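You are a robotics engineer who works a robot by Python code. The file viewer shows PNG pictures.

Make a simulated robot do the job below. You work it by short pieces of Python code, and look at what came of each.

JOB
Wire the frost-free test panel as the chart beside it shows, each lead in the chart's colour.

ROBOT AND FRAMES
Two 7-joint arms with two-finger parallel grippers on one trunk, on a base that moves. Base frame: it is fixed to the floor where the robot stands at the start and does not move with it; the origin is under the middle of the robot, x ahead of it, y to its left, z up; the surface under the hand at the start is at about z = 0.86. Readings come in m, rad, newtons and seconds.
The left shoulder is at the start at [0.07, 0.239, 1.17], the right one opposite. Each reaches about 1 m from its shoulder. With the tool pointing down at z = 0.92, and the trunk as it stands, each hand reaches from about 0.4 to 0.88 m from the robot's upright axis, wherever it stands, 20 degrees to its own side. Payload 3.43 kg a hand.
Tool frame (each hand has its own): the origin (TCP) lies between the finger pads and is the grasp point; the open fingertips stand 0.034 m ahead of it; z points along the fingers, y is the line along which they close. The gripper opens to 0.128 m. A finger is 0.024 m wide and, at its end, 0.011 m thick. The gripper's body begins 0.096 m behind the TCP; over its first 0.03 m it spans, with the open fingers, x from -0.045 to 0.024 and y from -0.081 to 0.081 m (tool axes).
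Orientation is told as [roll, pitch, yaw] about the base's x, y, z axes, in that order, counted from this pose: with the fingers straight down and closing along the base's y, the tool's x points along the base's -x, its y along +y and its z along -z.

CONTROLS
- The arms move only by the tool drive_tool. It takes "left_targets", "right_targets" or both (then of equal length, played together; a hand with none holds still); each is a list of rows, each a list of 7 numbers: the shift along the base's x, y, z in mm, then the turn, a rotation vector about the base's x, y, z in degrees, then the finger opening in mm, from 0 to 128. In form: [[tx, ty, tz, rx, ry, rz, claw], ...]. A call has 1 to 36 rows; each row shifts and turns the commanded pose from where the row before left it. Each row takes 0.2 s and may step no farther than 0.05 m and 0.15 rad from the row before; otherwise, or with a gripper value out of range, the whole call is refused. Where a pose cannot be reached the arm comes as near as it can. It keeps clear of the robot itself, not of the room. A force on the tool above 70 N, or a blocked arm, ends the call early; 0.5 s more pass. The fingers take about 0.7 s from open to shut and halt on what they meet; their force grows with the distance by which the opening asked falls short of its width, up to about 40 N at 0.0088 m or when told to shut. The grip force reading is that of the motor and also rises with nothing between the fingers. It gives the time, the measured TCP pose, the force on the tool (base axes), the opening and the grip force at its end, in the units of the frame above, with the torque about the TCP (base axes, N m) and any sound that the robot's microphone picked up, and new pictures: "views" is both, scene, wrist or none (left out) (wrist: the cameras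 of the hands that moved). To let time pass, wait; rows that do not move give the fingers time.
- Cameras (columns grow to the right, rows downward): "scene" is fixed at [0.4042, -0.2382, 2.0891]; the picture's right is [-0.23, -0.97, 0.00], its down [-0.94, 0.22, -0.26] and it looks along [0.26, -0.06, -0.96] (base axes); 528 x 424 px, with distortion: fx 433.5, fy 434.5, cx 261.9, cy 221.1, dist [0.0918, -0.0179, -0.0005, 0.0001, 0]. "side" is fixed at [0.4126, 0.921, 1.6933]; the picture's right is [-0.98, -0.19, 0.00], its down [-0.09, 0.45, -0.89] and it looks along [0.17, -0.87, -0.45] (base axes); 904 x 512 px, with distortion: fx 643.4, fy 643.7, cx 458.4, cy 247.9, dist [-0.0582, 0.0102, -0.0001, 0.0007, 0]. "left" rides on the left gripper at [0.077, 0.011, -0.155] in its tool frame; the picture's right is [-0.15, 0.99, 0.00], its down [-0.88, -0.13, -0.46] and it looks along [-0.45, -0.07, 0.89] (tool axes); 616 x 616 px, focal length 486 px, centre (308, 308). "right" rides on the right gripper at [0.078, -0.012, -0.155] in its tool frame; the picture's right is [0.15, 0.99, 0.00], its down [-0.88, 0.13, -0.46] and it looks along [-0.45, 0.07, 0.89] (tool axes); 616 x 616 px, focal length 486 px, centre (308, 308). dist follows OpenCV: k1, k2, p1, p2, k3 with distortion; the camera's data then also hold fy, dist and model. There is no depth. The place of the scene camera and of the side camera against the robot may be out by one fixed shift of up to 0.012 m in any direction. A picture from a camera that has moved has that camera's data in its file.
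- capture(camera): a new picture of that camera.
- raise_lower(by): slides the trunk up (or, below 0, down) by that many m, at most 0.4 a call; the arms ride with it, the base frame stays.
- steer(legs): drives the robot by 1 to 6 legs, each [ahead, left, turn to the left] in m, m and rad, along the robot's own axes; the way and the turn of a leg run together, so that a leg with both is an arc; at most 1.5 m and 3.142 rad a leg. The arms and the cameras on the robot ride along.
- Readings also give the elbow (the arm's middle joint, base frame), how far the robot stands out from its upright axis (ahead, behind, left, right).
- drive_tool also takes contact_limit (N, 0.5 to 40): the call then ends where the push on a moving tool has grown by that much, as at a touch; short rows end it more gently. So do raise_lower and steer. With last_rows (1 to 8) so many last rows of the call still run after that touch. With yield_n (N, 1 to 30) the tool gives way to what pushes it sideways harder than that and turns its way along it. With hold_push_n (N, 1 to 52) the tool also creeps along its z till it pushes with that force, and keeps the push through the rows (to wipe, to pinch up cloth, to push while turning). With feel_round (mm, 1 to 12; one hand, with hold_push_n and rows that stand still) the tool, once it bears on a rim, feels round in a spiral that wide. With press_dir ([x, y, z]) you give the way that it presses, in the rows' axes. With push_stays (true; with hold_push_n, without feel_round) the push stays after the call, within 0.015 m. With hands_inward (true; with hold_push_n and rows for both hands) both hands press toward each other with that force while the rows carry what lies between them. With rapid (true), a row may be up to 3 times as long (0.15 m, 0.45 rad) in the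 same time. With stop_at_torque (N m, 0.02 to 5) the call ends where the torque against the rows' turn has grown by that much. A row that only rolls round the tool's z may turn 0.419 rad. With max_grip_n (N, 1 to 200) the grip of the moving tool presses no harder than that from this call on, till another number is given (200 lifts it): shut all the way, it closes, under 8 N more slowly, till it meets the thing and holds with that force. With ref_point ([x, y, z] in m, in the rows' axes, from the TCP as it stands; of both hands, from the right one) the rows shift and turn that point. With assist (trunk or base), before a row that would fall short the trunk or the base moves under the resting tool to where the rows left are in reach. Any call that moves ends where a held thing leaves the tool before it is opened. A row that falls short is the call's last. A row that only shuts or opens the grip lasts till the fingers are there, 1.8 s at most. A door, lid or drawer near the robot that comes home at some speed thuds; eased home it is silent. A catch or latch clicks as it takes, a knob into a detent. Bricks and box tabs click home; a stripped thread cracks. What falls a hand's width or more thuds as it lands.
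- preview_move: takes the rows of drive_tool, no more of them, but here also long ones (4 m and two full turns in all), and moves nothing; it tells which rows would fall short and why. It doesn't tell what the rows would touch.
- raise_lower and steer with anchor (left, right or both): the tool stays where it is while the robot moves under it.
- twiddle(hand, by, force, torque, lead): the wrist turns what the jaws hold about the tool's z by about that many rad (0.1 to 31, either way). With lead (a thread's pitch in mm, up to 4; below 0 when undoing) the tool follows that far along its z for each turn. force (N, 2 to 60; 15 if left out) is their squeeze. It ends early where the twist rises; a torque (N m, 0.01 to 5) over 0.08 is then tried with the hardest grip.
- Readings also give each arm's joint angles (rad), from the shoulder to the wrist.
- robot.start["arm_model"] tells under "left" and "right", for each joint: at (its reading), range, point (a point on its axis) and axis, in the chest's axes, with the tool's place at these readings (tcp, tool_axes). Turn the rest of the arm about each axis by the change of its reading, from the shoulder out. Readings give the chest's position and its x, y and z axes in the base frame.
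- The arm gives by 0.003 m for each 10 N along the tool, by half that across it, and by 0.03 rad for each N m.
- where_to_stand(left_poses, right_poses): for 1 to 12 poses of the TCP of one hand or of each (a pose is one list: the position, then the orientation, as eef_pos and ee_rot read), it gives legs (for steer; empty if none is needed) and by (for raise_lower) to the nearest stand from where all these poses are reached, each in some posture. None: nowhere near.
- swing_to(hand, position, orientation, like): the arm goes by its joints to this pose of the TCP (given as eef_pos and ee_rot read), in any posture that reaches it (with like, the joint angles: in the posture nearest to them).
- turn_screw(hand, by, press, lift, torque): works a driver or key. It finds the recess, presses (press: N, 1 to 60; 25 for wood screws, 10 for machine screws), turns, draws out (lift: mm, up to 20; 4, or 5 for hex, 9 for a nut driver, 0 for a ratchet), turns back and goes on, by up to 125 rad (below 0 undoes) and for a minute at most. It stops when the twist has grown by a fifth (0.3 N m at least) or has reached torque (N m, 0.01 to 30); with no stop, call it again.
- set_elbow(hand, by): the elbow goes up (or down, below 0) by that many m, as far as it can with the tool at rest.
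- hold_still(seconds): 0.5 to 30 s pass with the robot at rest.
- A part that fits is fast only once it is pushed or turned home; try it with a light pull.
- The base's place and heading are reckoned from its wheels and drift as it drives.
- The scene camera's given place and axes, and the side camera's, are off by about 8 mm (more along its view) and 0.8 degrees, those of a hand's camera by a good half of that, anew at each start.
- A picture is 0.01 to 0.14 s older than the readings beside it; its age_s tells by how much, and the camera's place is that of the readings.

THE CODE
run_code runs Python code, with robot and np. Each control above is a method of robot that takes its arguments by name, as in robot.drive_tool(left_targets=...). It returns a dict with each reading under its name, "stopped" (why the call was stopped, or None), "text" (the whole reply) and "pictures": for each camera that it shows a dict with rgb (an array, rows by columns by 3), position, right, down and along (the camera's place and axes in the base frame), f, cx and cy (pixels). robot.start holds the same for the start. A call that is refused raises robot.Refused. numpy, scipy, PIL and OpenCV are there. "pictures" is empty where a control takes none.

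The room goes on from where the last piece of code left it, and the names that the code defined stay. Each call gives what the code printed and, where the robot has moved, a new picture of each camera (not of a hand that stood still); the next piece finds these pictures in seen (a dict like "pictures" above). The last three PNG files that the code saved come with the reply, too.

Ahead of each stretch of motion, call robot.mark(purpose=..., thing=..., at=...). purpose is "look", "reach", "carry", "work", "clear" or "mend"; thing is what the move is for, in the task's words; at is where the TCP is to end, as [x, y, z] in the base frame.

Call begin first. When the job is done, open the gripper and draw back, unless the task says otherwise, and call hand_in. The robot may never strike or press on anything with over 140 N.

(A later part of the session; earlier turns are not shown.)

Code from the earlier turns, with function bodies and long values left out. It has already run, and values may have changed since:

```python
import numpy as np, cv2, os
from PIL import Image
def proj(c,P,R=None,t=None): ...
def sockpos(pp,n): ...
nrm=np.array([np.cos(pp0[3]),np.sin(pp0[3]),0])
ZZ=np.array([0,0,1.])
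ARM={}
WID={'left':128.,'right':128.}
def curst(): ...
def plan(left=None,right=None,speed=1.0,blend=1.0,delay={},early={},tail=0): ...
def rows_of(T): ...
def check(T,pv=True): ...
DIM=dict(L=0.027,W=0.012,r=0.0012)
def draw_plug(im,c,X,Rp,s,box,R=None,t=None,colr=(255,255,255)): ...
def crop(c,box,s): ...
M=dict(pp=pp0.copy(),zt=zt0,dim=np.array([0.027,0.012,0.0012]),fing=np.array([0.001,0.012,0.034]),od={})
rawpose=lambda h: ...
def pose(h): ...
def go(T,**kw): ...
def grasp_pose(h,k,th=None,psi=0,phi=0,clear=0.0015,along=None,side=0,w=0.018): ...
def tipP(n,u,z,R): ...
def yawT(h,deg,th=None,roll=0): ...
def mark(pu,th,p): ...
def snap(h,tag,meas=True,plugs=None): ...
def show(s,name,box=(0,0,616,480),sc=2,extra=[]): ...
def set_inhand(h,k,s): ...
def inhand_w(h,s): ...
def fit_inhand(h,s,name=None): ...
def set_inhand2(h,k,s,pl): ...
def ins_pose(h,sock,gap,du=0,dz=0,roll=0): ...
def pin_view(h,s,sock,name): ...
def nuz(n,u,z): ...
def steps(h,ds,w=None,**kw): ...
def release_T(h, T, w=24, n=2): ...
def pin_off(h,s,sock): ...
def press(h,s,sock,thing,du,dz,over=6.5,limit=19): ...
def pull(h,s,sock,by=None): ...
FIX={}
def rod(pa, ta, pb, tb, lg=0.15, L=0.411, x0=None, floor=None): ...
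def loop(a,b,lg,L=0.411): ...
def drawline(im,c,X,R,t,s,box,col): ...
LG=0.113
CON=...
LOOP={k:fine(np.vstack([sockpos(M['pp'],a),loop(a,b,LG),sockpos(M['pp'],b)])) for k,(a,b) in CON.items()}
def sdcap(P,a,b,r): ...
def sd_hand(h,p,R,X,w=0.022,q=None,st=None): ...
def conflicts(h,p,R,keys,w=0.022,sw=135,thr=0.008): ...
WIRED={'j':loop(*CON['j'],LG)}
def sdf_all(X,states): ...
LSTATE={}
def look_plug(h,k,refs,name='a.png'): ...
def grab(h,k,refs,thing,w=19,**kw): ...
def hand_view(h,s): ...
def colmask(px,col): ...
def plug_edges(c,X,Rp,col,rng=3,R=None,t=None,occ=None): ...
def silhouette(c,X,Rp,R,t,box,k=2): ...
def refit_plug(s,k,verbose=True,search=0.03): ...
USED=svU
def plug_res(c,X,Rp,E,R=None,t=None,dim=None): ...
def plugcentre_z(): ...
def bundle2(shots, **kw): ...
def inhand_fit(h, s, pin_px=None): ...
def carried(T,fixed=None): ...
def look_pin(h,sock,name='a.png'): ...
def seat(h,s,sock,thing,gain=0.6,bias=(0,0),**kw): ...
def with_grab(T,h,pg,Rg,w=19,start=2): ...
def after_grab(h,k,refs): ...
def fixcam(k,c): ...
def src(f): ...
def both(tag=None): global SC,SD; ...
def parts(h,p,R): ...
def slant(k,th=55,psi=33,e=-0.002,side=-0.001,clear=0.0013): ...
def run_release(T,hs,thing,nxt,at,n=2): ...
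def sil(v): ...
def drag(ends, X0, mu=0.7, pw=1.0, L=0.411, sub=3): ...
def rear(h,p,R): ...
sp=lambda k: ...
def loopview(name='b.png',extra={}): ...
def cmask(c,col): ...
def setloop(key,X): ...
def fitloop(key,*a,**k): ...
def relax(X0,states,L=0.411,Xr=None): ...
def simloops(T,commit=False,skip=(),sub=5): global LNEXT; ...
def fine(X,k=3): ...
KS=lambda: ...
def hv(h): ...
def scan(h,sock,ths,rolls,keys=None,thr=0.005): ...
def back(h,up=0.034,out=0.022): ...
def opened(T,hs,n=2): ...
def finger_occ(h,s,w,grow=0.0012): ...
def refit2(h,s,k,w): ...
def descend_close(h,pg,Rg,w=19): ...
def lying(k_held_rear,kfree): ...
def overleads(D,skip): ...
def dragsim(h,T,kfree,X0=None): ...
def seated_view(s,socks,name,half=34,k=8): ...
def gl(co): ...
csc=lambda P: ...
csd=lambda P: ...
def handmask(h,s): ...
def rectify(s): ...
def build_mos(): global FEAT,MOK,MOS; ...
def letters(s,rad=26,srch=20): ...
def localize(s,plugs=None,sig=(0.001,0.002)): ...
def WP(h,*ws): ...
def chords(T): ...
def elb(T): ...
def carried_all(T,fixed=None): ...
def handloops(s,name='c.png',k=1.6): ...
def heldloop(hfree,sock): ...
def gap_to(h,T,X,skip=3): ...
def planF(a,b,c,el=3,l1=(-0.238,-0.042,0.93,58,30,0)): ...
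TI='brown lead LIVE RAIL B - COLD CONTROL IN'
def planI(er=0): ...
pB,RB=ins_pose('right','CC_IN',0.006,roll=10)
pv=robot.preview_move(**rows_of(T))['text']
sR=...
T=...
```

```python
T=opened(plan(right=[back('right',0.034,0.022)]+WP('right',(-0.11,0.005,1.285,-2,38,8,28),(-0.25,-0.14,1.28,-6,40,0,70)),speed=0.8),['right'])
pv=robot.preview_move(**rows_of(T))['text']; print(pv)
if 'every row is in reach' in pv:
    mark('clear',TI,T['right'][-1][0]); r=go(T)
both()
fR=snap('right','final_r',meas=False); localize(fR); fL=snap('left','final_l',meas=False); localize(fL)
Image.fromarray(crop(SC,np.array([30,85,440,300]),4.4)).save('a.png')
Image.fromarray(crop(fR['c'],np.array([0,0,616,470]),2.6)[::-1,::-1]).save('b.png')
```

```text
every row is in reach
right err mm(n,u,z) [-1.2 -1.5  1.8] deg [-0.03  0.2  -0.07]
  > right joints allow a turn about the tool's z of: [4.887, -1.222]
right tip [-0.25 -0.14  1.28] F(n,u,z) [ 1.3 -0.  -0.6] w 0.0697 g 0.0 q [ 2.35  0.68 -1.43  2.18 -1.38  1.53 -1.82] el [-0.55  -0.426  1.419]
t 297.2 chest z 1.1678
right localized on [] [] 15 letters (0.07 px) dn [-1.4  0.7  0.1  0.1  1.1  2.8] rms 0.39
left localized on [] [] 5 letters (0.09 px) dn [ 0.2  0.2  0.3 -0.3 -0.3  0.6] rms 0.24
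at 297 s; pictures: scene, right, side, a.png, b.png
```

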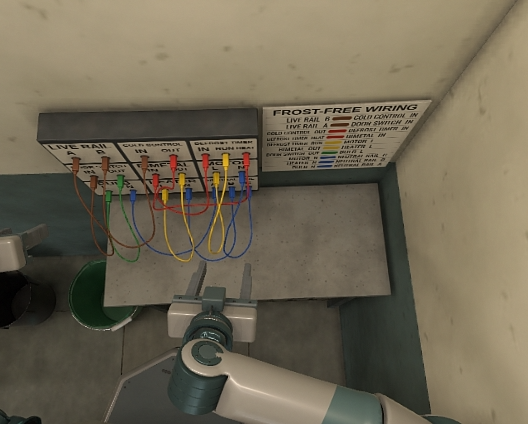

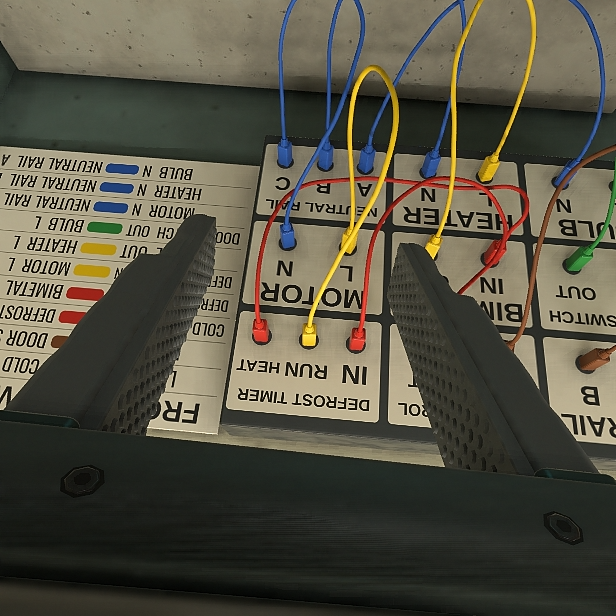

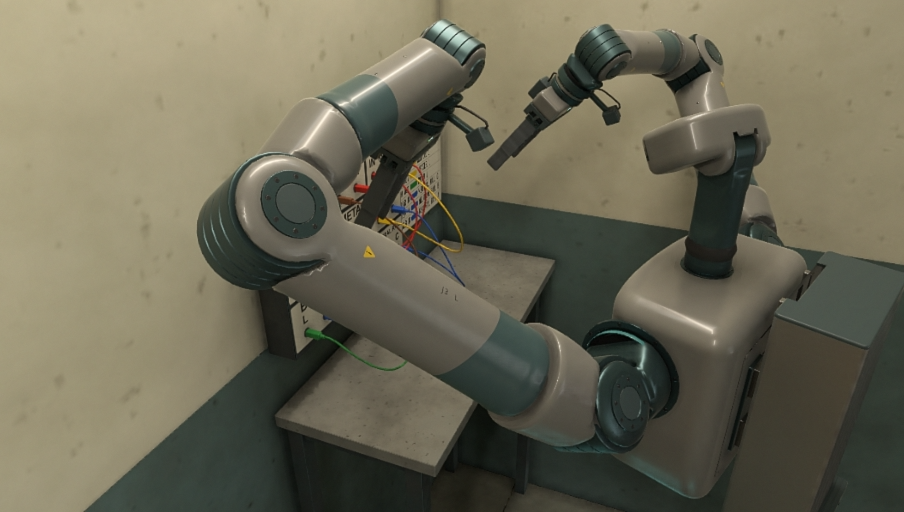

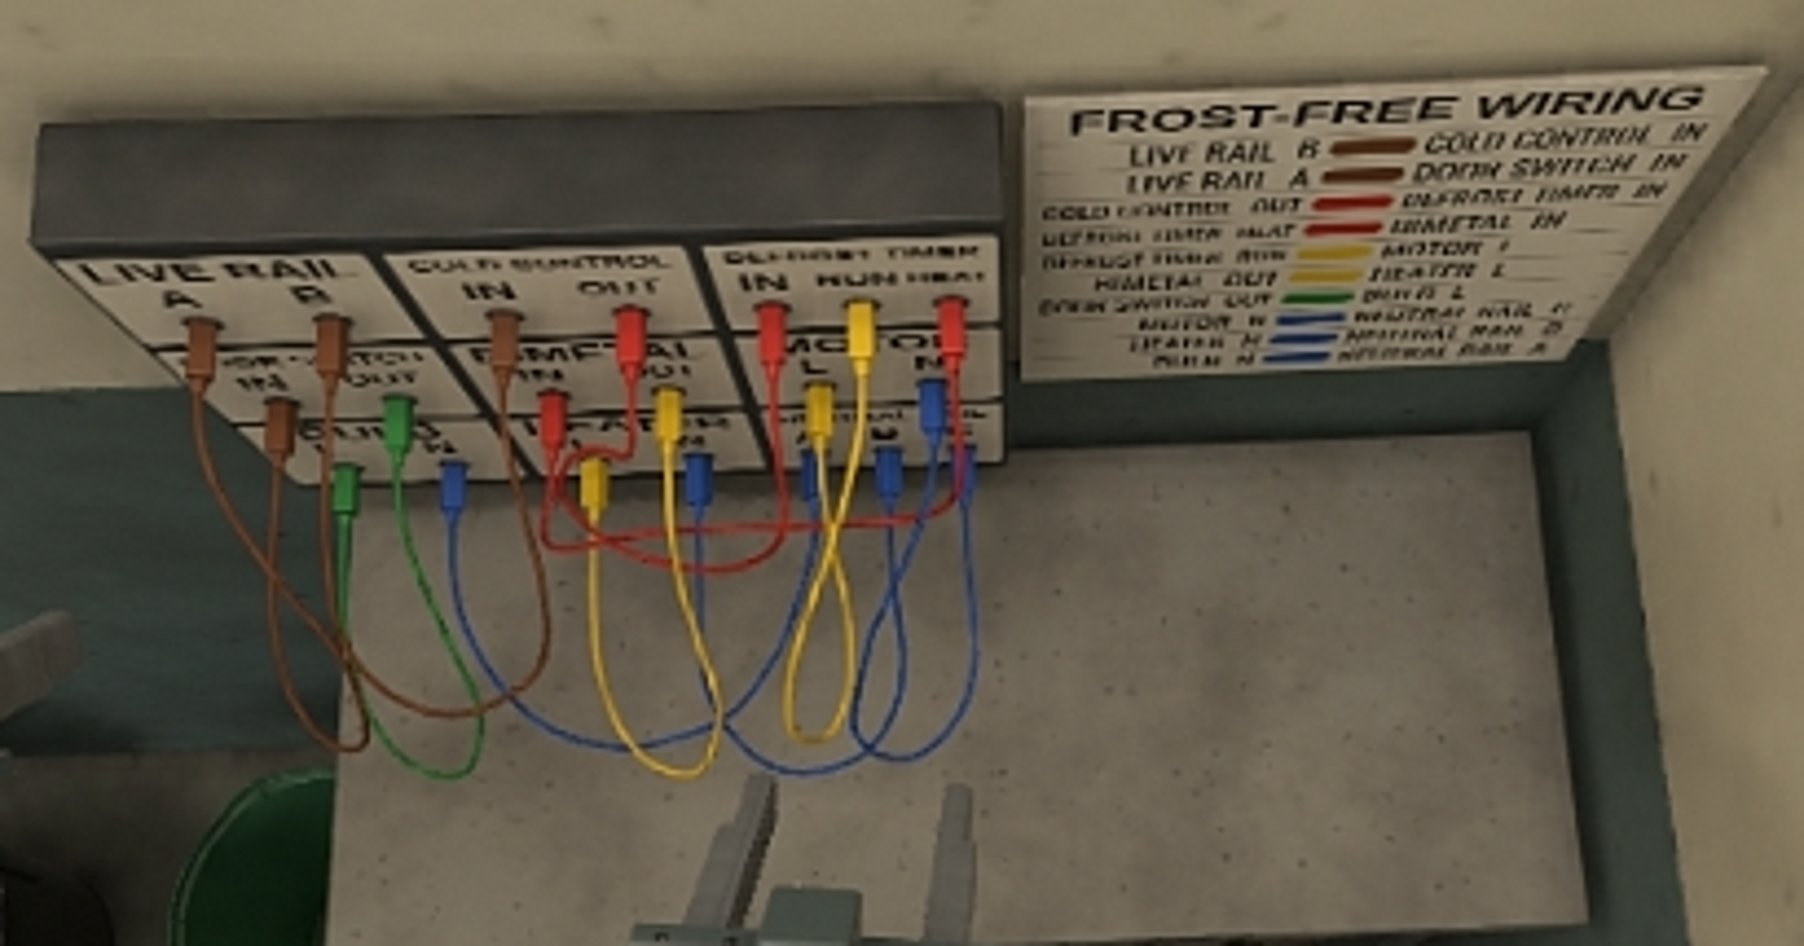

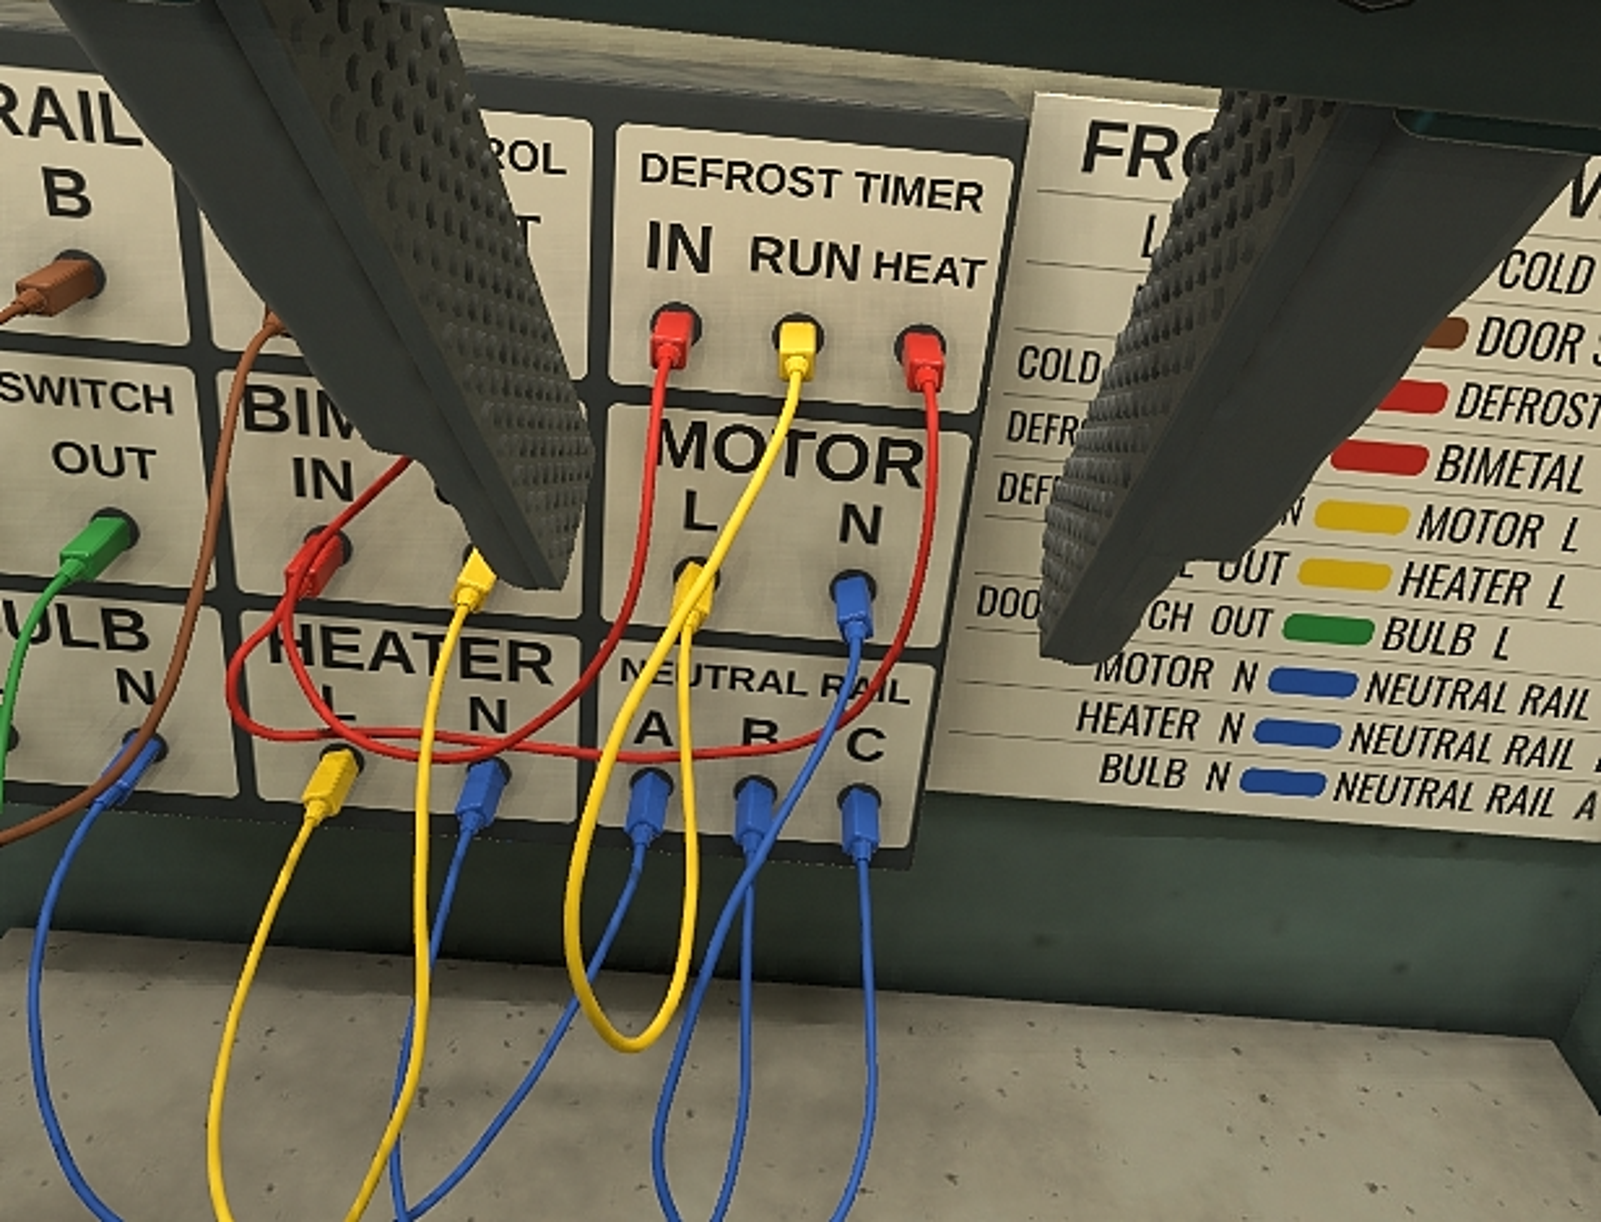

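```python
socks=[s for k in CON for s in CON[k]]
Rp=np.array([nrm,np.cross(ZZ,nrm),ZZ]).T; tiles=[]
for so in socks:
    X=sockpos(M['pp'],so)-DIM['L']/2*nrm; q=proj(SC,X,*FIX['scene']); box=np.array([int(q[0])-10,int(q[1])-13,int(q[0])+10,int(q[1])+14]); k=9
    im=crop(SC,box,k).copy(); draw_plug(im,SC,X,Rp,k,box,*FIX['scene'],(0,255,255)); cv2.putText(im,so,(3,16),0,0.55,(255,255,255),1); tiles.append(im)
Image.fromarray(np.vstack([np.hstack(tiles[:10]),np.hstack(tiles[10:])])).save('a.png')
for h in ARM:
    p,R=pose(h); print(h,'opening',WID[h],'nearest lead mm',int(1000*min(min(v.min() for v in sd_hand(h,p,R,LOOP[k],WID[h]/1000).values()) for k in WIRED)))
Image.fromarray(crop(fL['c'],np.array([0,0,420,480]),2.4)[::-1,::-1]).save('b.png')
```

```text
left opening 50.0 nearest lead mm 114
right opening 70.0 nearest lead mm 115
at 297 s; pictures: a.png, b.png
```

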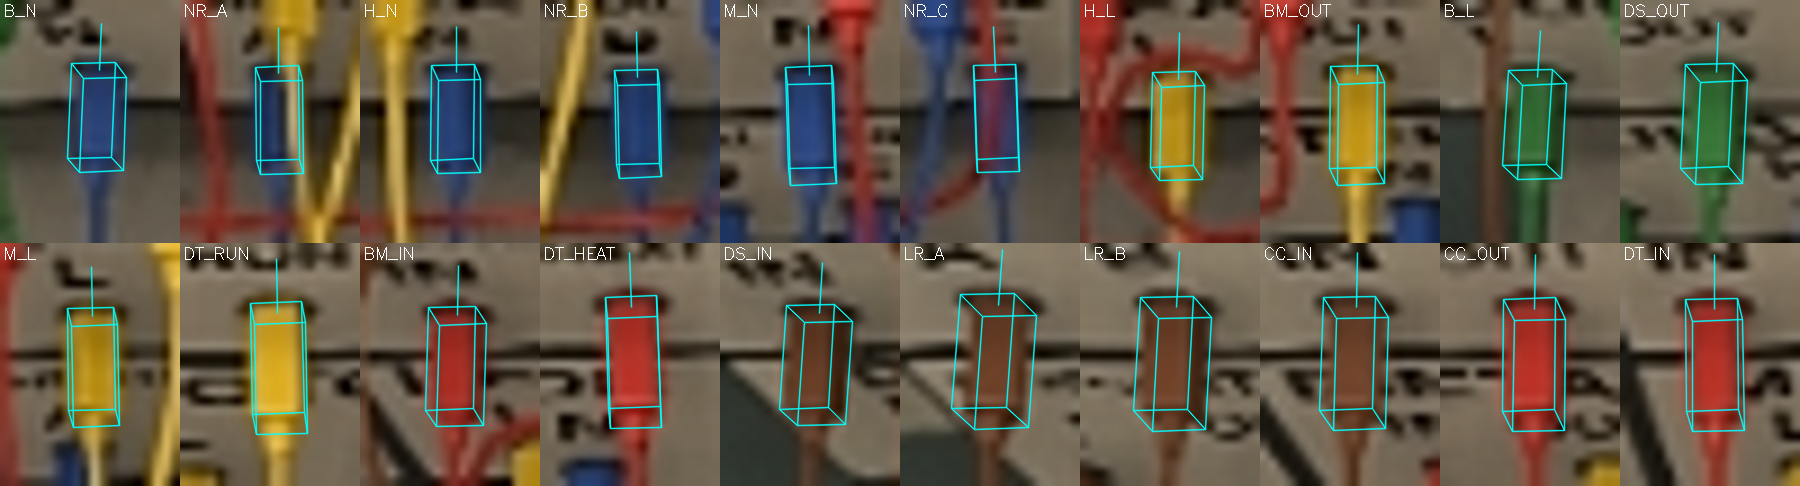

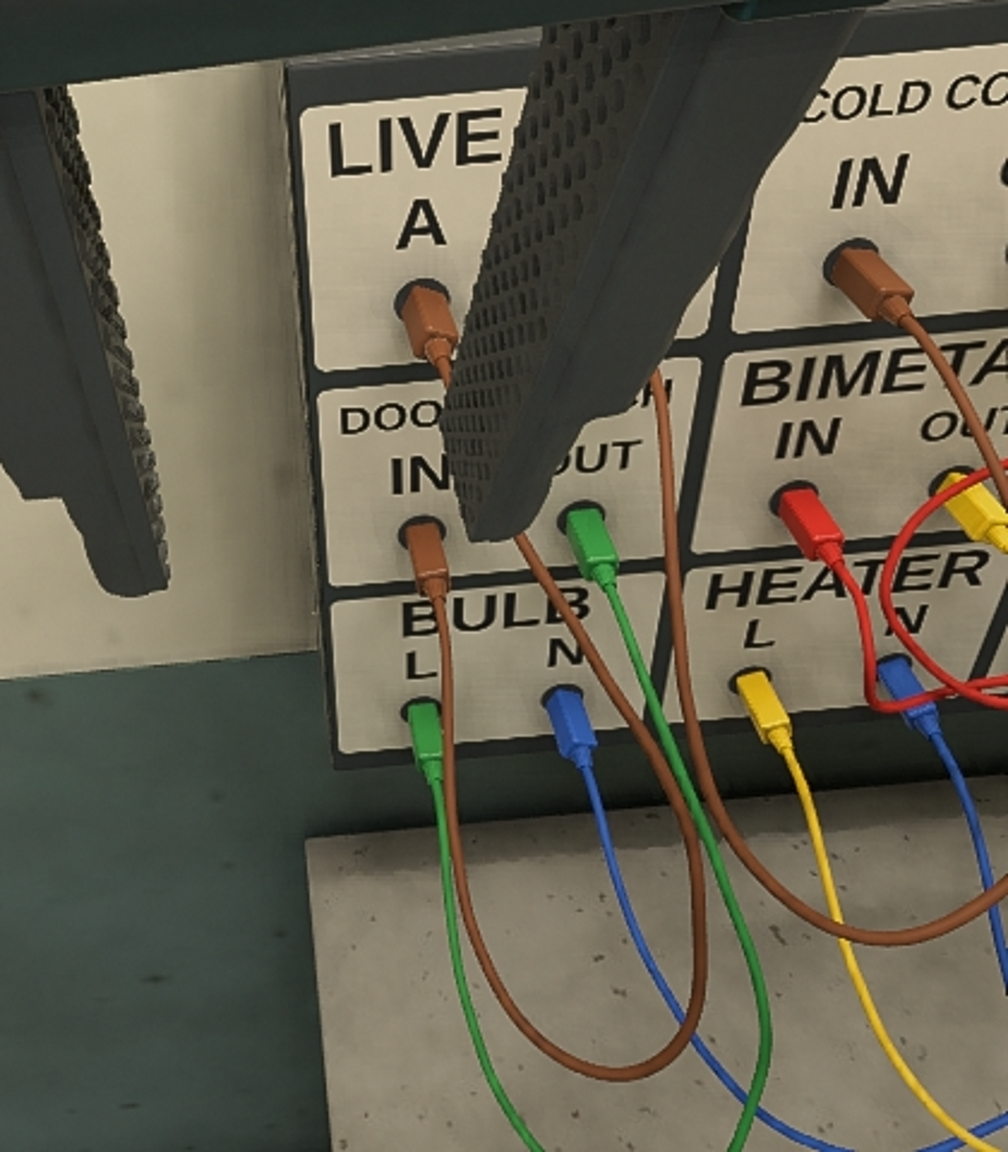

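Request:
hand_in()

```text
Handed in.
```

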